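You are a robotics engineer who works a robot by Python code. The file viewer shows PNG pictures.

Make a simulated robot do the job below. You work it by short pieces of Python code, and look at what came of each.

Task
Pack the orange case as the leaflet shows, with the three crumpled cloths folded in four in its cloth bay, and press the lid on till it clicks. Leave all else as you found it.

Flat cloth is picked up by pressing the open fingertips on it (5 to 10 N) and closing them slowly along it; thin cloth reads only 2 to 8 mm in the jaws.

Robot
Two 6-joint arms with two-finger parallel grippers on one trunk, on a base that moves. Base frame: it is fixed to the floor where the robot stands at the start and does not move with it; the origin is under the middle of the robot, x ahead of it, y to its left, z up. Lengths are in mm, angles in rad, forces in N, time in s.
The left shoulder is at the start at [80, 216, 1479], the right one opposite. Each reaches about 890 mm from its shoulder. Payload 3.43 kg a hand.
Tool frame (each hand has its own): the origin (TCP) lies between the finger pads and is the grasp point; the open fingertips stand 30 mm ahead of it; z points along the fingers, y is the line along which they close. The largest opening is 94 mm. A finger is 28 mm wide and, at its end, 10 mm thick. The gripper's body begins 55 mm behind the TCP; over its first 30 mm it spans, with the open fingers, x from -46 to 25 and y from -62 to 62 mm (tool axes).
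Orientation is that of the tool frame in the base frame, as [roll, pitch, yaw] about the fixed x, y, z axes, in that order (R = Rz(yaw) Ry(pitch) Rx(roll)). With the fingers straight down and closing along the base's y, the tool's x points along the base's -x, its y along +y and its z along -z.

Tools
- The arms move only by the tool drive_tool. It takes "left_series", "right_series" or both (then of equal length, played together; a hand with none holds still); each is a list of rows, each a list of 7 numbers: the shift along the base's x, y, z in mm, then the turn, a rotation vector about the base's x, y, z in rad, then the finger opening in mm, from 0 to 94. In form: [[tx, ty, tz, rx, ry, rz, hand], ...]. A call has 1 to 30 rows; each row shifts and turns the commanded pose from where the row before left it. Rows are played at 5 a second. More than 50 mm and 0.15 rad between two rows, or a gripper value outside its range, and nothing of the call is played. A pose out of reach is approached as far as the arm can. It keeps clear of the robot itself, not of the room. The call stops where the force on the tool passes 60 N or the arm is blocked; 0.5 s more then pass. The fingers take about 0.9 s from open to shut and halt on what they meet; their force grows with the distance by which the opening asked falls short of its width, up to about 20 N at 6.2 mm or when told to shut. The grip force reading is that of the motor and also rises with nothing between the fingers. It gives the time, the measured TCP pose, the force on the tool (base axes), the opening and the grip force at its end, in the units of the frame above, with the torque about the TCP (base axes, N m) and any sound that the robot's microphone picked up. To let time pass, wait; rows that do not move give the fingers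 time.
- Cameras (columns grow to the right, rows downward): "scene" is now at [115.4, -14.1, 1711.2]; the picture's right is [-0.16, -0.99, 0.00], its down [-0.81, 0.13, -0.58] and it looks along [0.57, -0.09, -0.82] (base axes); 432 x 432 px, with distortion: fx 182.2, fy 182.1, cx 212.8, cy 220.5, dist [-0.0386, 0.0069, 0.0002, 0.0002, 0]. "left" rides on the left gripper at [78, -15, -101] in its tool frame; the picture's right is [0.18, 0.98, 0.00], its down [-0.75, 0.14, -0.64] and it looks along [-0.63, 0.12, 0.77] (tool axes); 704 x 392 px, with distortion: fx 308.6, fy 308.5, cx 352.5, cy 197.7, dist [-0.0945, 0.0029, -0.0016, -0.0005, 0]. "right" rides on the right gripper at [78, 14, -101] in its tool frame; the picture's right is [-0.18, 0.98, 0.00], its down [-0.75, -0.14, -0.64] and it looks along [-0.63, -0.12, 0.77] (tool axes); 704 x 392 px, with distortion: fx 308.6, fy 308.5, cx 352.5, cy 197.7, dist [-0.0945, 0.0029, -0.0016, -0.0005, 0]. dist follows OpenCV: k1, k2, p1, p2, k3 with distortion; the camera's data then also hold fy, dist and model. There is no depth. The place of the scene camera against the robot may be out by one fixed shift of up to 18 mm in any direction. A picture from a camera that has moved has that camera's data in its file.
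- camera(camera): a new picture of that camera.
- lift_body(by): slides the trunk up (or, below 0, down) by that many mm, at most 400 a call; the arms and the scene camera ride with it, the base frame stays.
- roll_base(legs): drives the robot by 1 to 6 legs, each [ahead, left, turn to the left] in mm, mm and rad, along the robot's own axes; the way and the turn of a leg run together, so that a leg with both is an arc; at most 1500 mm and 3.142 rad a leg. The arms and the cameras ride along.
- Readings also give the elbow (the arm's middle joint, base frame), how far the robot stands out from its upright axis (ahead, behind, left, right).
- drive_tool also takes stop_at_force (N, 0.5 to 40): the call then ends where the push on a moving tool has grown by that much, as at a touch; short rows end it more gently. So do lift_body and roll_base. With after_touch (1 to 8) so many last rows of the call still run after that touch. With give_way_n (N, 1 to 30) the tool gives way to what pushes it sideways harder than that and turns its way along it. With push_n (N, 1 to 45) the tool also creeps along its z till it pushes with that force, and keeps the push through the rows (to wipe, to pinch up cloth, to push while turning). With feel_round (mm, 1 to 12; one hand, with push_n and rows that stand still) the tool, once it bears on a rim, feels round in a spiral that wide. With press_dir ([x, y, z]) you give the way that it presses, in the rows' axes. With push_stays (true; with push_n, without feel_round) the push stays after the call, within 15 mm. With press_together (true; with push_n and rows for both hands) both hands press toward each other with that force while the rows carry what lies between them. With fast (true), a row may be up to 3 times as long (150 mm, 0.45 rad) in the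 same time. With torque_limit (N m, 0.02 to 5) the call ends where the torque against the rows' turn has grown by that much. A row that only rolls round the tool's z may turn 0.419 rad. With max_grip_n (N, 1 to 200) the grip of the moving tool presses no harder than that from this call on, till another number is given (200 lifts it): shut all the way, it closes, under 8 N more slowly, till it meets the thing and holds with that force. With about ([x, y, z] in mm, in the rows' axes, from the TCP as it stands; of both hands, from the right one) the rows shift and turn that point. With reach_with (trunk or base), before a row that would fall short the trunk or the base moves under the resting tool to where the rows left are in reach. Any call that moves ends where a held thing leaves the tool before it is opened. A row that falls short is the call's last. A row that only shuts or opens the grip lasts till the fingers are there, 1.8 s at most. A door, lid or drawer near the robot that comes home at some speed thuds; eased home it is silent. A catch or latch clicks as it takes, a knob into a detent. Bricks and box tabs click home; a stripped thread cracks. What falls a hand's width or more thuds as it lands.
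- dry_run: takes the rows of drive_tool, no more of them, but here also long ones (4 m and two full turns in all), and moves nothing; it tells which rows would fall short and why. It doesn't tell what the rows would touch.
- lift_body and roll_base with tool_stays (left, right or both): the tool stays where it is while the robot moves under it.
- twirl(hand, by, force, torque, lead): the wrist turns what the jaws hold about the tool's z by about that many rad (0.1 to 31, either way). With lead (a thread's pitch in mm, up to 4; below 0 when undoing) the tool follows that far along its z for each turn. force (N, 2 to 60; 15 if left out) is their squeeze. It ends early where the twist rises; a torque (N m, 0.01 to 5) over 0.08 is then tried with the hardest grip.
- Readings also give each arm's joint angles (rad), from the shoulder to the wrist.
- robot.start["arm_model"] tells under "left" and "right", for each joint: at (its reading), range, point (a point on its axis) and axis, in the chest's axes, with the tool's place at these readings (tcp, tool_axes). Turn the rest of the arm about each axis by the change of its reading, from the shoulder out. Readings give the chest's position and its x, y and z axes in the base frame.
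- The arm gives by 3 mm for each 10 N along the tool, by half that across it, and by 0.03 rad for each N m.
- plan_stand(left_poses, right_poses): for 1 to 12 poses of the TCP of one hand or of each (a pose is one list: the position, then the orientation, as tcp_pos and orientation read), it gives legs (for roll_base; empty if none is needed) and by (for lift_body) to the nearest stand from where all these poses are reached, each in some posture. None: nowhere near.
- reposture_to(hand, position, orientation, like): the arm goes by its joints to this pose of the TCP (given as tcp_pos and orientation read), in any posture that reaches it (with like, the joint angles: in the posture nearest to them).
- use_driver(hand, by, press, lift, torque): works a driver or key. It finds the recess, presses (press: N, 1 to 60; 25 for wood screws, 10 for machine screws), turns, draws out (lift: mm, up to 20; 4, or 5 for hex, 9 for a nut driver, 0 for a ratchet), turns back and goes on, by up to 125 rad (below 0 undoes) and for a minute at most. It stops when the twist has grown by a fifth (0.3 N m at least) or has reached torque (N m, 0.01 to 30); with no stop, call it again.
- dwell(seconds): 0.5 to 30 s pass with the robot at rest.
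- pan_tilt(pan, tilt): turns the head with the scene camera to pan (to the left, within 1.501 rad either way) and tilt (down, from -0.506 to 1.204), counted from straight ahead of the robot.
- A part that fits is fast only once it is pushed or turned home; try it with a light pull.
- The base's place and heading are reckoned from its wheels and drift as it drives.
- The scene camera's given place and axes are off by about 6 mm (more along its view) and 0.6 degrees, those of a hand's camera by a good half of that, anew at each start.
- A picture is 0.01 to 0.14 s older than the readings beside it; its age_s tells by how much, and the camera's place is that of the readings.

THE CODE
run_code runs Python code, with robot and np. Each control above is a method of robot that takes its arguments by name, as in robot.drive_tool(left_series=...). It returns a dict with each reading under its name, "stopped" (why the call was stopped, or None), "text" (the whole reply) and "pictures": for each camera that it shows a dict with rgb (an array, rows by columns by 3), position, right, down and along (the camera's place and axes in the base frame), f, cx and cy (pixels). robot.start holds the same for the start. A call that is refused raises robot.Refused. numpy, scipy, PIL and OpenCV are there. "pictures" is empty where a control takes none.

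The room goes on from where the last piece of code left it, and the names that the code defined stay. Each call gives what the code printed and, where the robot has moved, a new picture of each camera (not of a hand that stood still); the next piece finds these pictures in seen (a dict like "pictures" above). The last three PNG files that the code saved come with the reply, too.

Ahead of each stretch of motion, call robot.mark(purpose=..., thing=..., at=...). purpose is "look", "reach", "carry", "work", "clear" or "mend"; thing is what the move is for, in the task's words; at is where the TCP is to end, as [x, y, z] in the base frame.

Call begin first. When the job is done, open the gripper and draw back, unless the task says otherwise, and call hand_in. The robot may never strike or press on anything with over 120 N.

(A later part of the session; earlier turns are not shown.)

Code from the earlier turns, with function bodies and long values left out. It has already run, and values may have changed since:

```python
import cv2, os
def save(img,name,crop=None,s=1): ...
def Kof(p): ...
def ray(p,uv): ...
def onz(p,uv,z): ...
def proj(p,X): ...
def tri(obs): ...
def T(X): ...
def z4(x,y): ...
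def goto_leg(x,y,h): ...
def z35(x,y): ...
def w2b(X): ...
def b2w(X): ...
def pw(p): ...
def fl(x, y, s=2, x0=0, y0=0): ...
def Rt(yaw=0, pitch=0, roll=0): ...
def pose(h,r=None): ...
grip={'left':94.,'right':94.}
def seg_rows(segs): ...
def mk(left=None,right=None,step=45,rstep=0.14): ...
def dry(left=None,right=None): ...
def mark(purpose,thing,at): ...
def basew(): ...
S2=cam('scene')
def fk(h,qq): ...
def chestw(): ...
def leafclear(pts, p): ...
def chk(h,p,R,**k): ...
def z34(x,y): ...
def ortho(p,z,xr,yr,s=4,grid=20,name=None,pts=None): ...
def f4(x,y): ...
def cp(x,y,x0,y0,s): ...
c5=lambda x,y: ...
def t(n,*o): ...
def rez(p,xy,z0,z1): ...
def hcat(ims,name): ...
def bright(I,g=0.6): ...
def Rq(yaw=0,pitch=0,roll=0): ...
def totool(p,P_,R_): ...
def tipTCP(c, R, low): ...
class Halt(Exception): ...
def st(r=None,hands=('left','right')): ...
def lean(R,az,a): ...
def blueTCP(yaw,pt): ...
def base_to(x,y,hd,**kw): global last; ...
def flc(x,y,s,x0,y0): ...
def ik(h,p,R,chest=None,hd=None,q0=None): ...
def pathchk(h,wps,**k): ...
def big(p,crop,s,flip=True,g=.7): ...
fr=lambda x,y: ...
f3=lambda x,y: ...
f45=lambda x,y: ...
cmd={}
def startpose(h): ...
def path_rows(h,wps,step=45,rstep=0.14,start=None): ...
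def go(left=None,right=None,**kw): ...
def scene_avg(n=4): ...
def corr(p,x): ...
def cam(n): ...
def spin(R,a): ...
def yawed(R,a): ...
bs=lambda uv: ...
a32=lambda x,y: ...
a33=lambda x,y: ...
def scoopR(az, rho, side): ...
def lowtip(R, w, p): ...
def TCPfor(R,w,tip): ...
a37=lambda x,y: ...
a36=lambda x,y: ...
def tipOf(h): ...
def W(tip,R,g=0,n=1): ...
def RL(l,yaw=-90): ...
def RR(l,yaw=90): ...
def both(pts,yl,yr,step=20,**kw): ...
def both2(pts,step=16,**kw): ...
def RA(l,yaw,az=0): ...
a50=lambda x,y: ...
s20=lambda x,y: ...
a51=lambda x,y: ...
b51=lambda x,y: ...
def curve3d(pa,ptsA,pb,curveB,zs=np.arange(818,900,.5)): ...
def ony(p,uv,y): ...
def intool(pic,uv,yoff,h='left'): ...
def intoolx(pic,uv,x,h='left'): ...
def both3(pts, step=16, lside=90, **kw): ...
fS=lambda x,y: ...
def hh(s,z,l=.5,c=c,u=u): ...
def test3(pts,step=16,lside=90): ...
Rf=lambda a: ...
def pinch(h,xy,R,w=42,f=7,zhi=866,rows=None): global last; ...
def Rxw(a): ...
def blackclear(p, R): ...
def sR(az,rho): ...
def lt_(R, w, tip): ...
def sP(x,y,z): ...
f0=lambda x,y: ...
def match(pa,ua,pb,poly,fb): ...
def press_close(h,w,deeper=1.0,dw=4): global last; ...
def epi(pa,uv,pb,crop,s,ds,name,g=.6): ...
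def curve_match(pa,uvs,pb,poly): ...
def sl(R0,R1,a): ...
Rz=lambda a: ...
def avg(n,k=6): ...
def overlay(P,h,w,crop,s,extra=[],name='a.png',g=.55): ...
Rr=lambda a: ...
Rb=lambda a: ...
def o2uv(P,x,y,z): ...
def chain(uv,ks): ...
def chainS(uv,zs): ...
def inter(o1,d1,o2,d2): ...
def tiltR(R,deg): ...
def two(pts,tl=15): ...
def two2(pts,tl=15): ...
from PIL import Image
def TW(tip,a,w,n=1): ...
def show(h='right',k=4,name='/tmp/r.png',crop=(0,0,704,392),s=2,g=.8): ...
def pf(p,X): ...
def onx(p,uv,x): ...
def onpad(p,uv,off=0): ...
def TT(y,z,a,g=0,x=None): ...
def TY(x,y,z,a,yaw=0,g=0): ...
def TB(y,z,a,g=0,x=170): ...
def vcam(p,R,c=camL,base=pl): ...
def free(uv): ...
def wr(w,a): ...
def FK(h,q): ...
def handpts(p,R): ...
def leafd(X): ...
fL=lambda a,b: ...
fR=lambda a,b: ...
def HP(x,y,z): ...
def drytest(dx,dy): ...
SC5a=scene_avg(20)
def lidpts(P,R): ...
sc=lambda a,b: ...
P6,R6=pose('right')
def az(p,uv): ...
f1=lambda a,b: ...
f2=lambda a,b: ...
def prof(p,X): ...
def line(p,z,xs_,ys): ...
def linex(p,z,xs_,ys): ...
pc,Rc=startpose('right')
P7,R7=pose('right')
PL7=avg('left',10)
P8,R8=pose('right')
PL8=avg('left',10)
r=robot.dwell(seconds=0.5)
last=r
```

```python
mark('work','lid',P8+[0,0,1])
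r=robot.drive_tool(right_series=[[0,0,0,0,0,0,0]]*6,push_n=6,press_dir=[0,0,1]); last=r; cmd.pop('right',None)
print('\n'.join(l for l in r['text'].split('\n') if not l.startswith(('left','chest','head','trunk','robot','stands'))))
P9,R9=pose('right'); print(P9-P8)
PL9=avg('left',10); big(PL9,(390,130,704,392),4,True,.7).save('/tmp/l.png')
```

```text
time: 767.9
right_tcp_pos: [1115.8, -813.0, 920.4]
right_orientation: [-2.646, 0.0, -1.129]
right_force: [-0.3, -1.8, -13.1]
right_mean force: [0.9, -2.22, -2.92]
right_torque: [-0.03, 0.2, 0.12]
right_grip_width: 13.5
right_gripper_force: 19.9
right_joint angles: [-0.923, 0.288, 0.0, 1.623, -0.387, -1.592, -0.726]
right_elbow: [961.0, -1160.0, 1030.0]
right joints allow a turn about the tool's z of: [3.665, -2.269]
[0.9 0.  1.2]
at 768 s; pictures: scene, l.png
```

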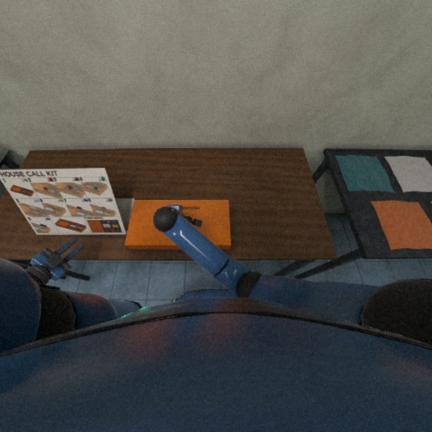

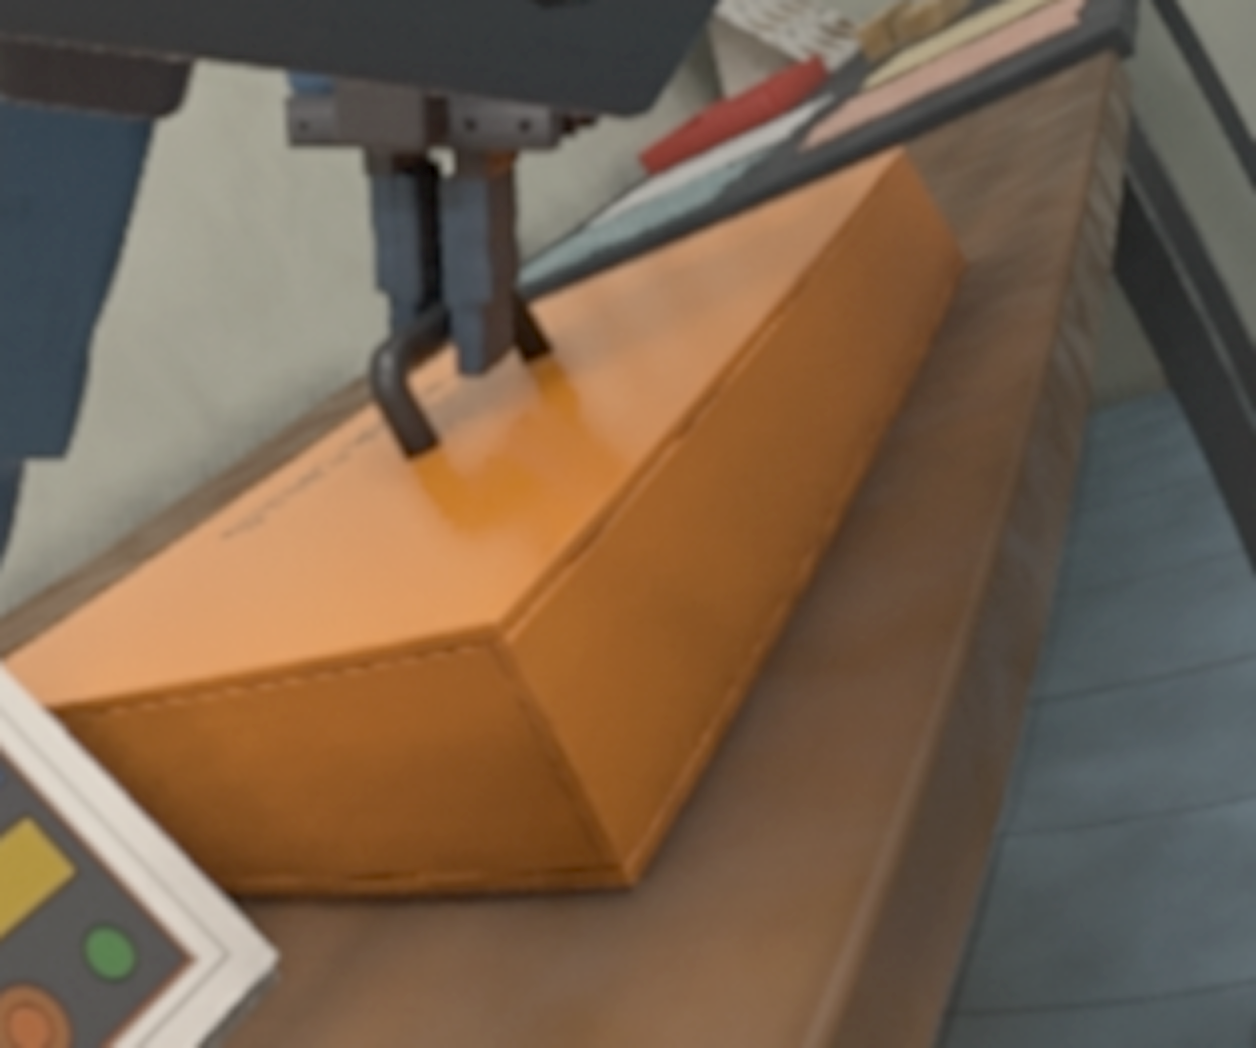

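```python
Pz,Rz9=pose('right'); end=Pz+np.array([-25,-215,105.])
mark('clear','lid',end)
r=robot.drive_tool(right_series=[[0,0,-2,0,0,0,0],[0,0,-2,0,0,0,0],[0,0,0,0,0,0,32]]); last=r; cmd.pop('right',None); grip['right']=32
print(r['right_force'],r['right_grip_width'],[l for l in r['text'].split('\n') if l.startswith('heard')])
Pz,Rz9=pose('right')
w=[(Pz-40*Rz9[:,2],Rz9,40),(Pz-70*Rz9[:,2]+[10,-50,20],Rz9,55),(end,RA(.62,90),70)]
pathchk('right',w)
r=go(right=w,step=30)
PLf=avg('left',10); big(PLf,(390,130,704,392),4,True,.7).save('/tmp/l.png')
Sf=scene_avg(16); big(Sf,(0,130,432,290),3.2,False,.8).save('/tmp/s.png')
PRf=avg('right',6); big(PRf,(0,0,704,392),2,True,.8).save('/tmp/z.png')
```

```text
[-0.4, -0.3, 0.8] 31.6 []
right [ 118.4 -948.8  954.5] maxerr 0.0 leaf 241 elbowz 1030 [-0.96, 0.29, 0.0, 1.74, -0.4, -1.71, -0.74]
right [ 114.1 -998.9 1000.9] maxerr 0.0 leaf 269 elbowz 1023 [-0.9, 0.23, 0.0, 1.97, -0.4, -1.85, -0.86]
right [  113.3 -1163.9  1025.4] maxerr 0.0 leaf 337 elbowz 1003 [-0.58, -0.07, 0.0, 2.39, -0.33, -1.77, -1.15]
  right [  113.  -1164.5  1025.7] ypr [ 90.3  -0.1 -35.5] F [-0.8 -0.2 -0.9] w 69.6 gf 0.0
at 772 s; pictures: scene, right, l.png, s.png, z.png
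```

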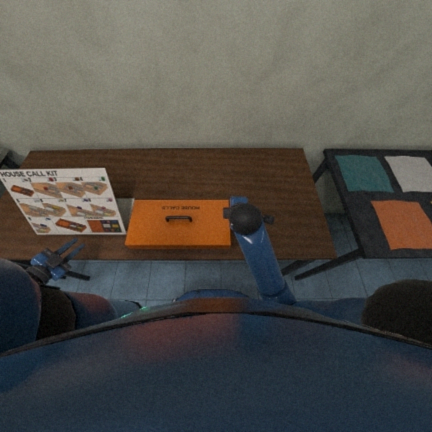

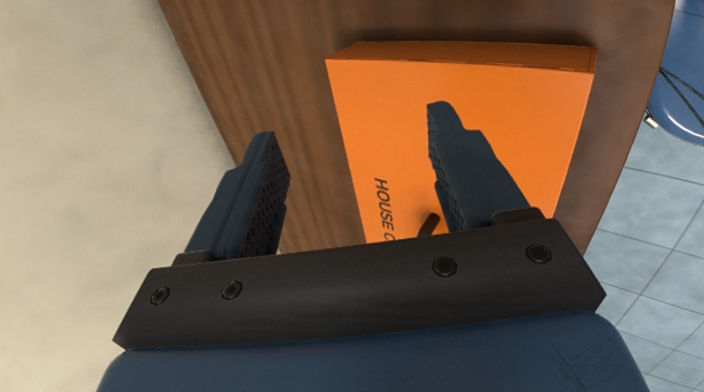

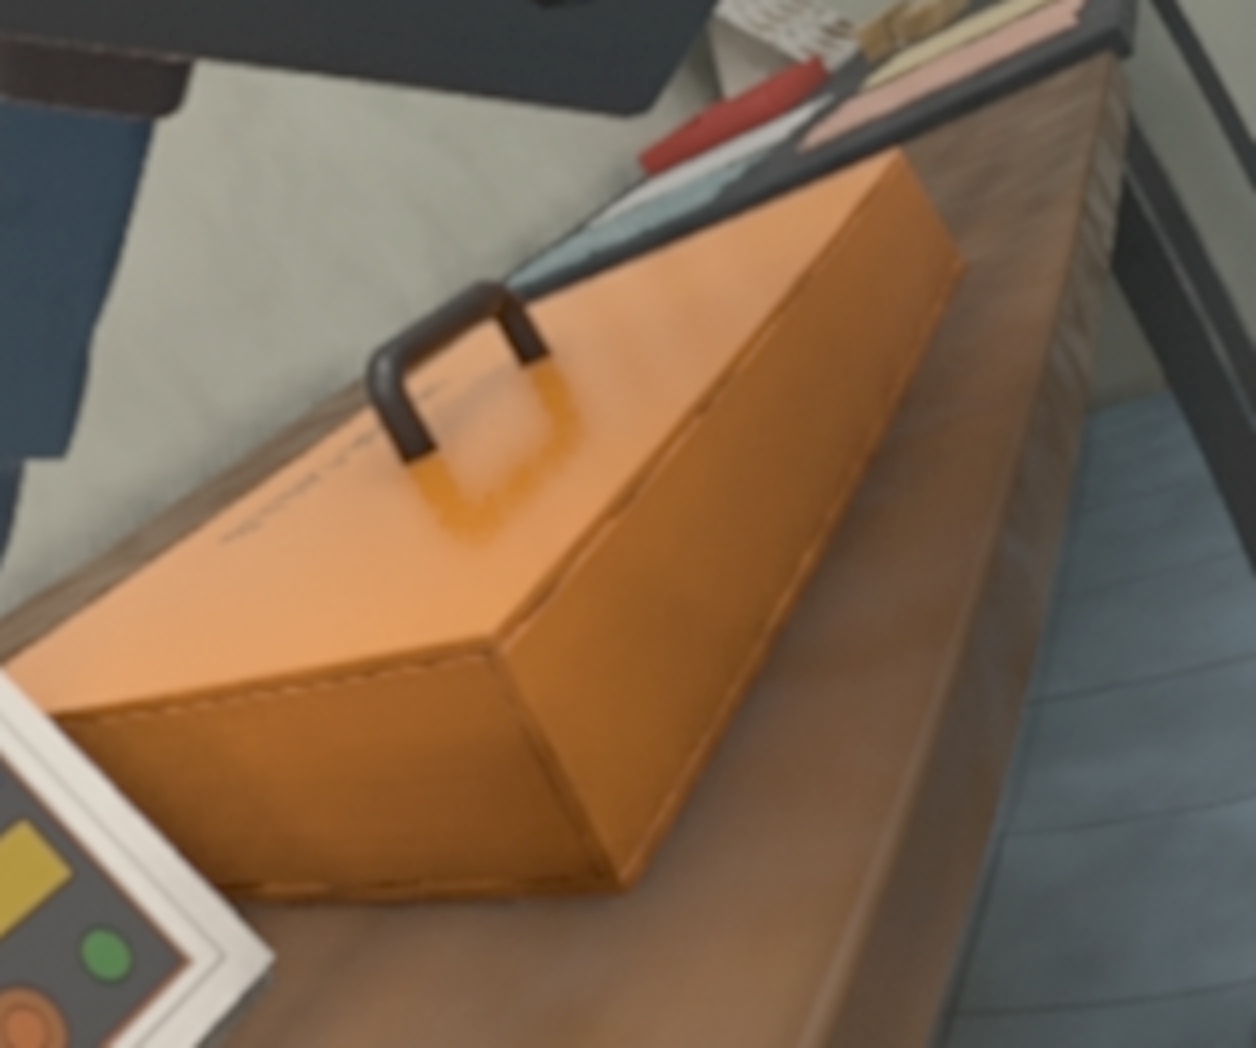

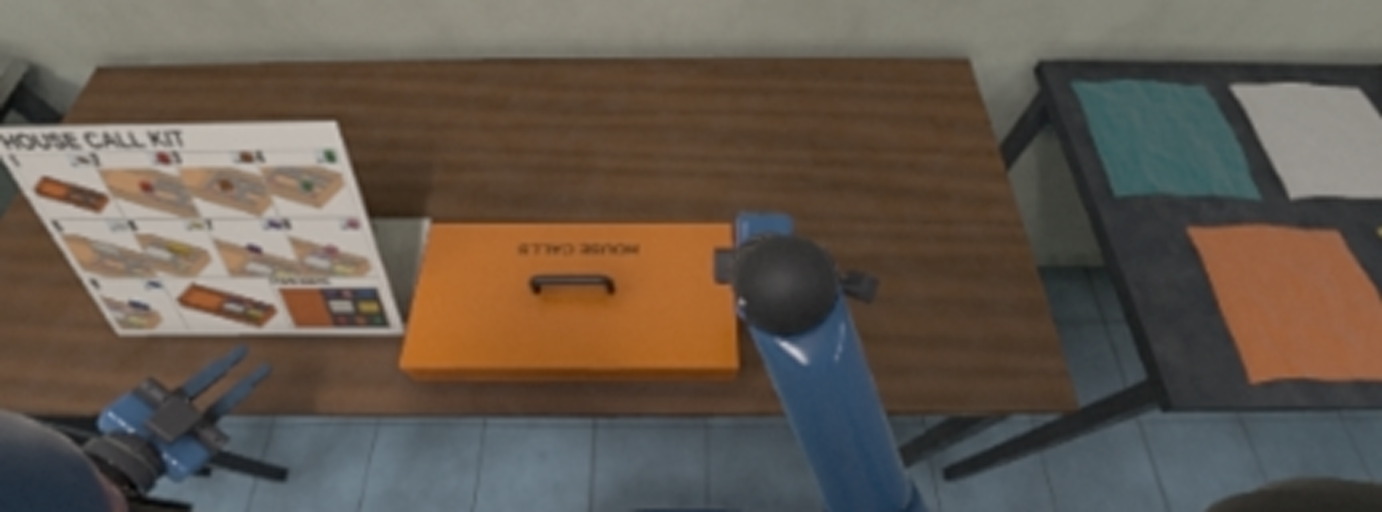

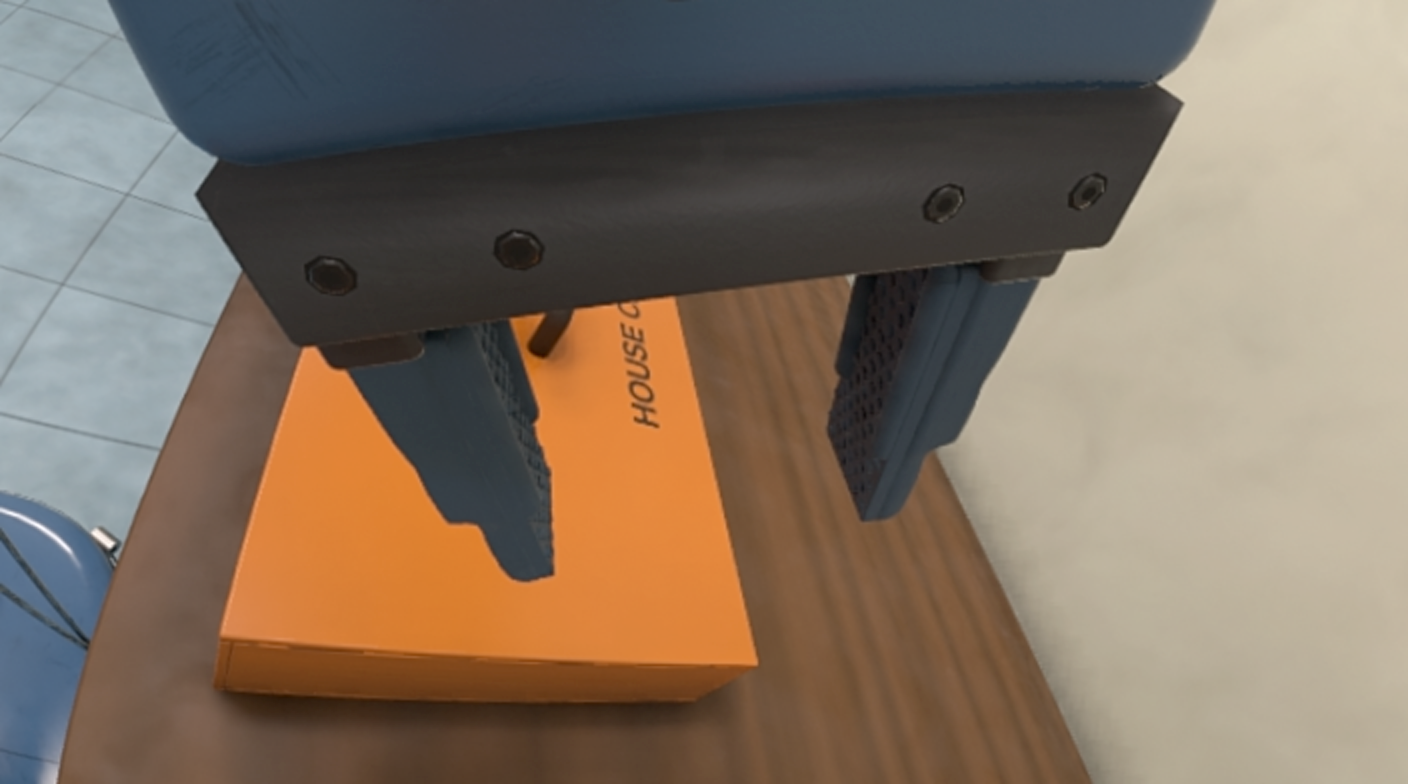

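```python
def leafview(p,name,s=2.6):
    A=np.array([104,0,825.]);B=np.array([262,0,1102.]);e=(B-A)/np.linalg.norm(B-A)
    ys=np.arange(-250,-740,-1/s); ss=np.arange(330,-10,-1/s); Y,S_=np.meshgrid(ys,ss)
    X=A+S_[...,None]*e; X[...,1]=Y; uv=proj(p,X.reshape(-1,3)).reshape(Y.shape+(2,)).astype(np.float32)
    Image.fromarray(cv2.remap(p['rgb'],uv[...,0],uv[...,1],cv2.INTER_CUBIC)).save(name)
best=[]
for k,v in list(globals().items()):
    if isinstance(v,dict) and 'rgb' in v and v['rgb'].shape[1]==704:
        X=np.array([[225,-340,1040.],[225,-342,1040.]]); uv=proj(v,X)
        if 30<uv[0,0]<670 and 20<uv[0,1]<200: best.append((np.linalg.norm(uv[0]-uv[1]),k))
best.sort(reverse=True); print(best[:8])
for i,(_,k) in enumerate(best[:2]): leafview(globals()[k],'/tmp/lf%d.png'%i)
big(SC5a,(115,190,235,255),11,False,.8).save('/tmp/s.png')
```

```text
[(np.float64(3.1190004810671796), 'vc'), (np.float64(0.04865632302486258), 'R49'), (np.float64(0.04751524455190155), 'R20')]
at 772 s; pictures: lf0.png, lf1.png, s.png
```

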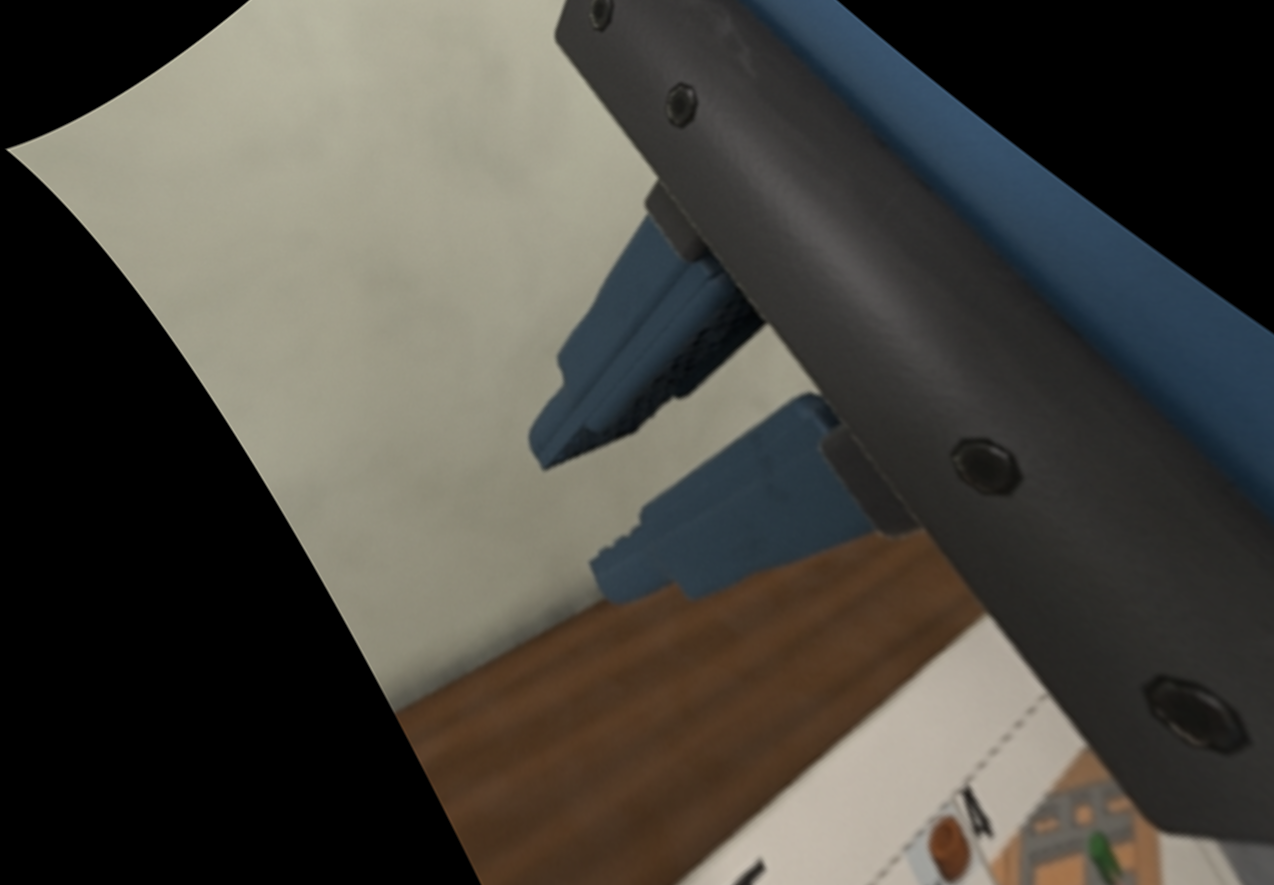

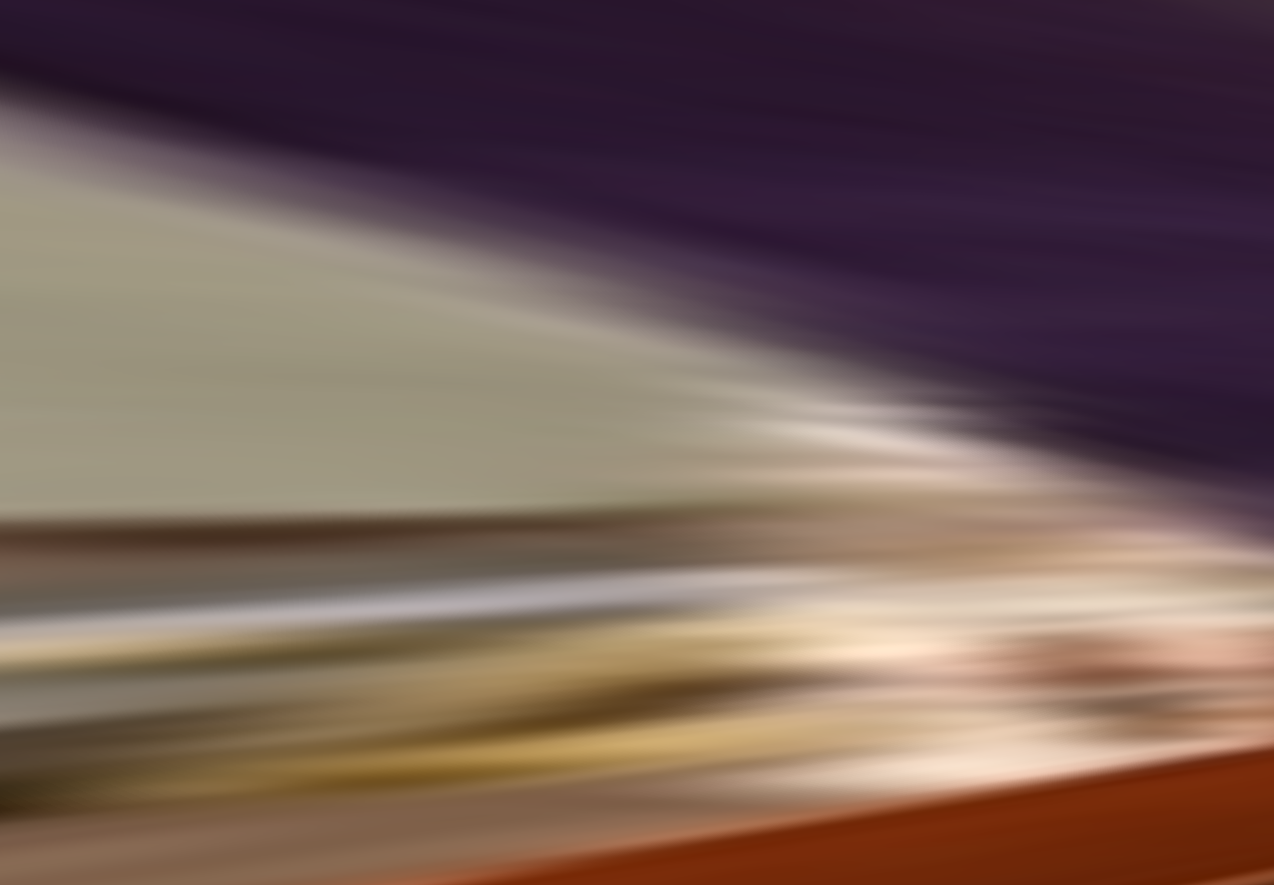

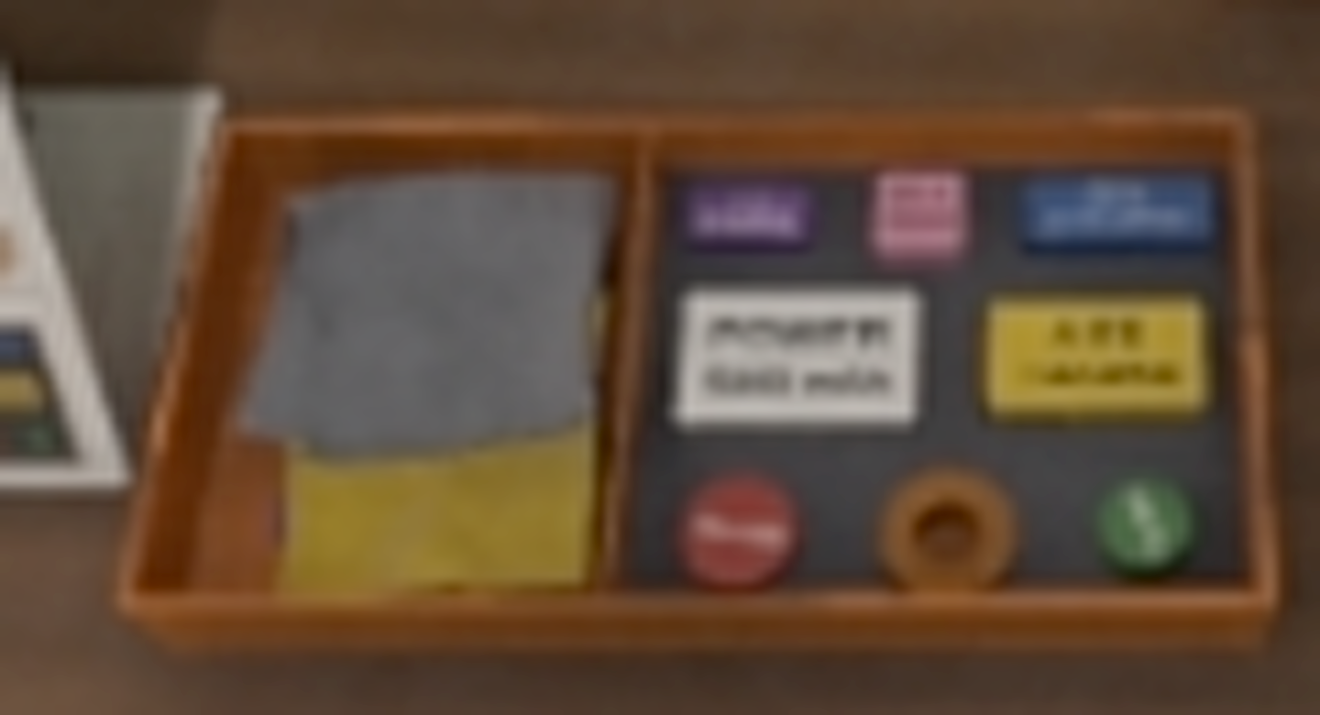

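```python
Sf=scene_avg(40); big(Sf,(0,165,130,240),11,False,.9).save('/tmp/s.png')
for k in ('S1w','S2','S3'):
    print(k,np.round(globals()[k]['position']))
big(S2,(60,130,330,300),5,False,.8).save('/tmp/s2.png')
```

```text
S1w [-372. -697. 1721.]
S2 [-372. -698. 1721.]
S3 [  -90. -1068.  1699.]
at 772 s; pictures: s.png, s2.png
```

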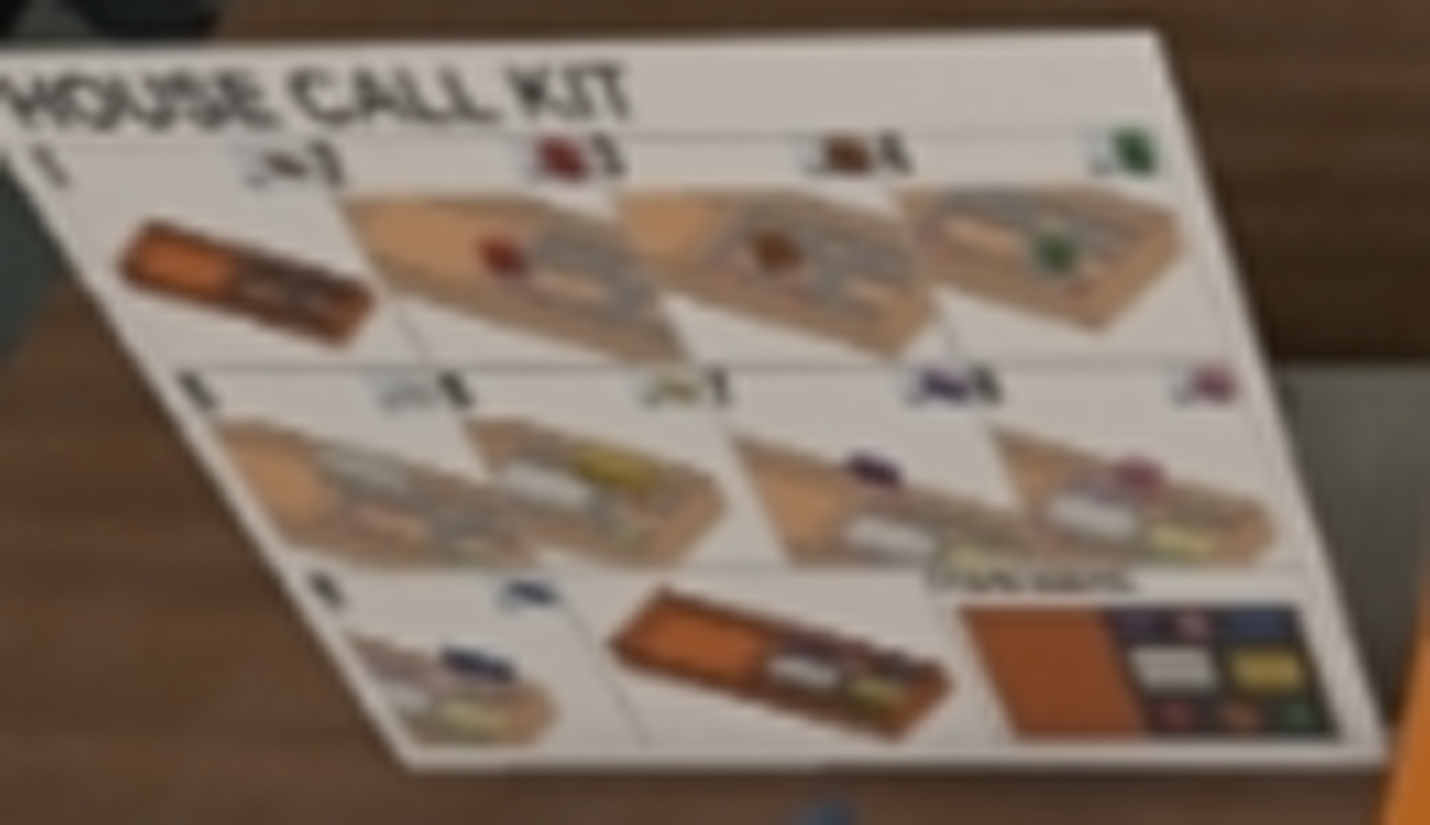

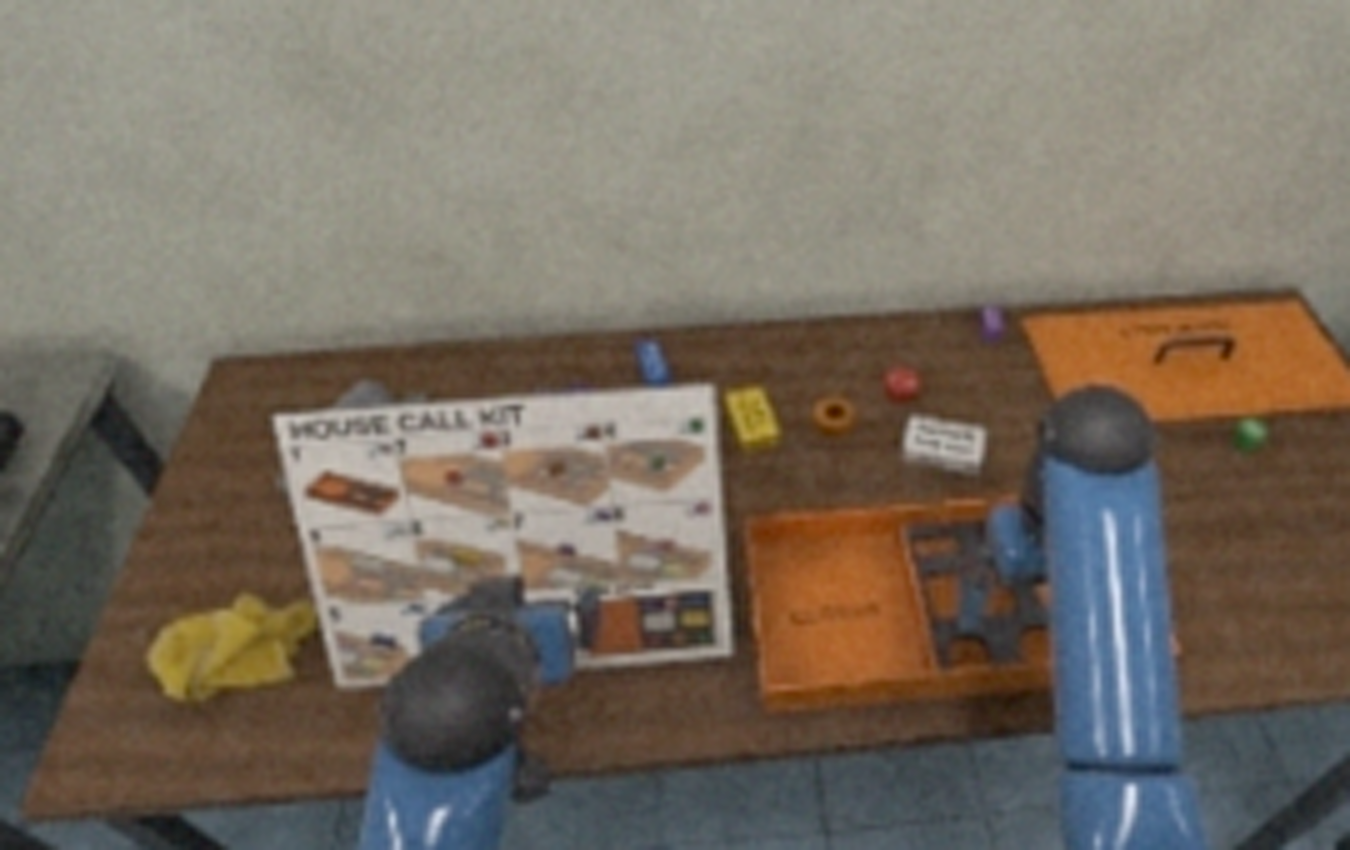

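Request:
hand_in()

```text
Handed in.
```

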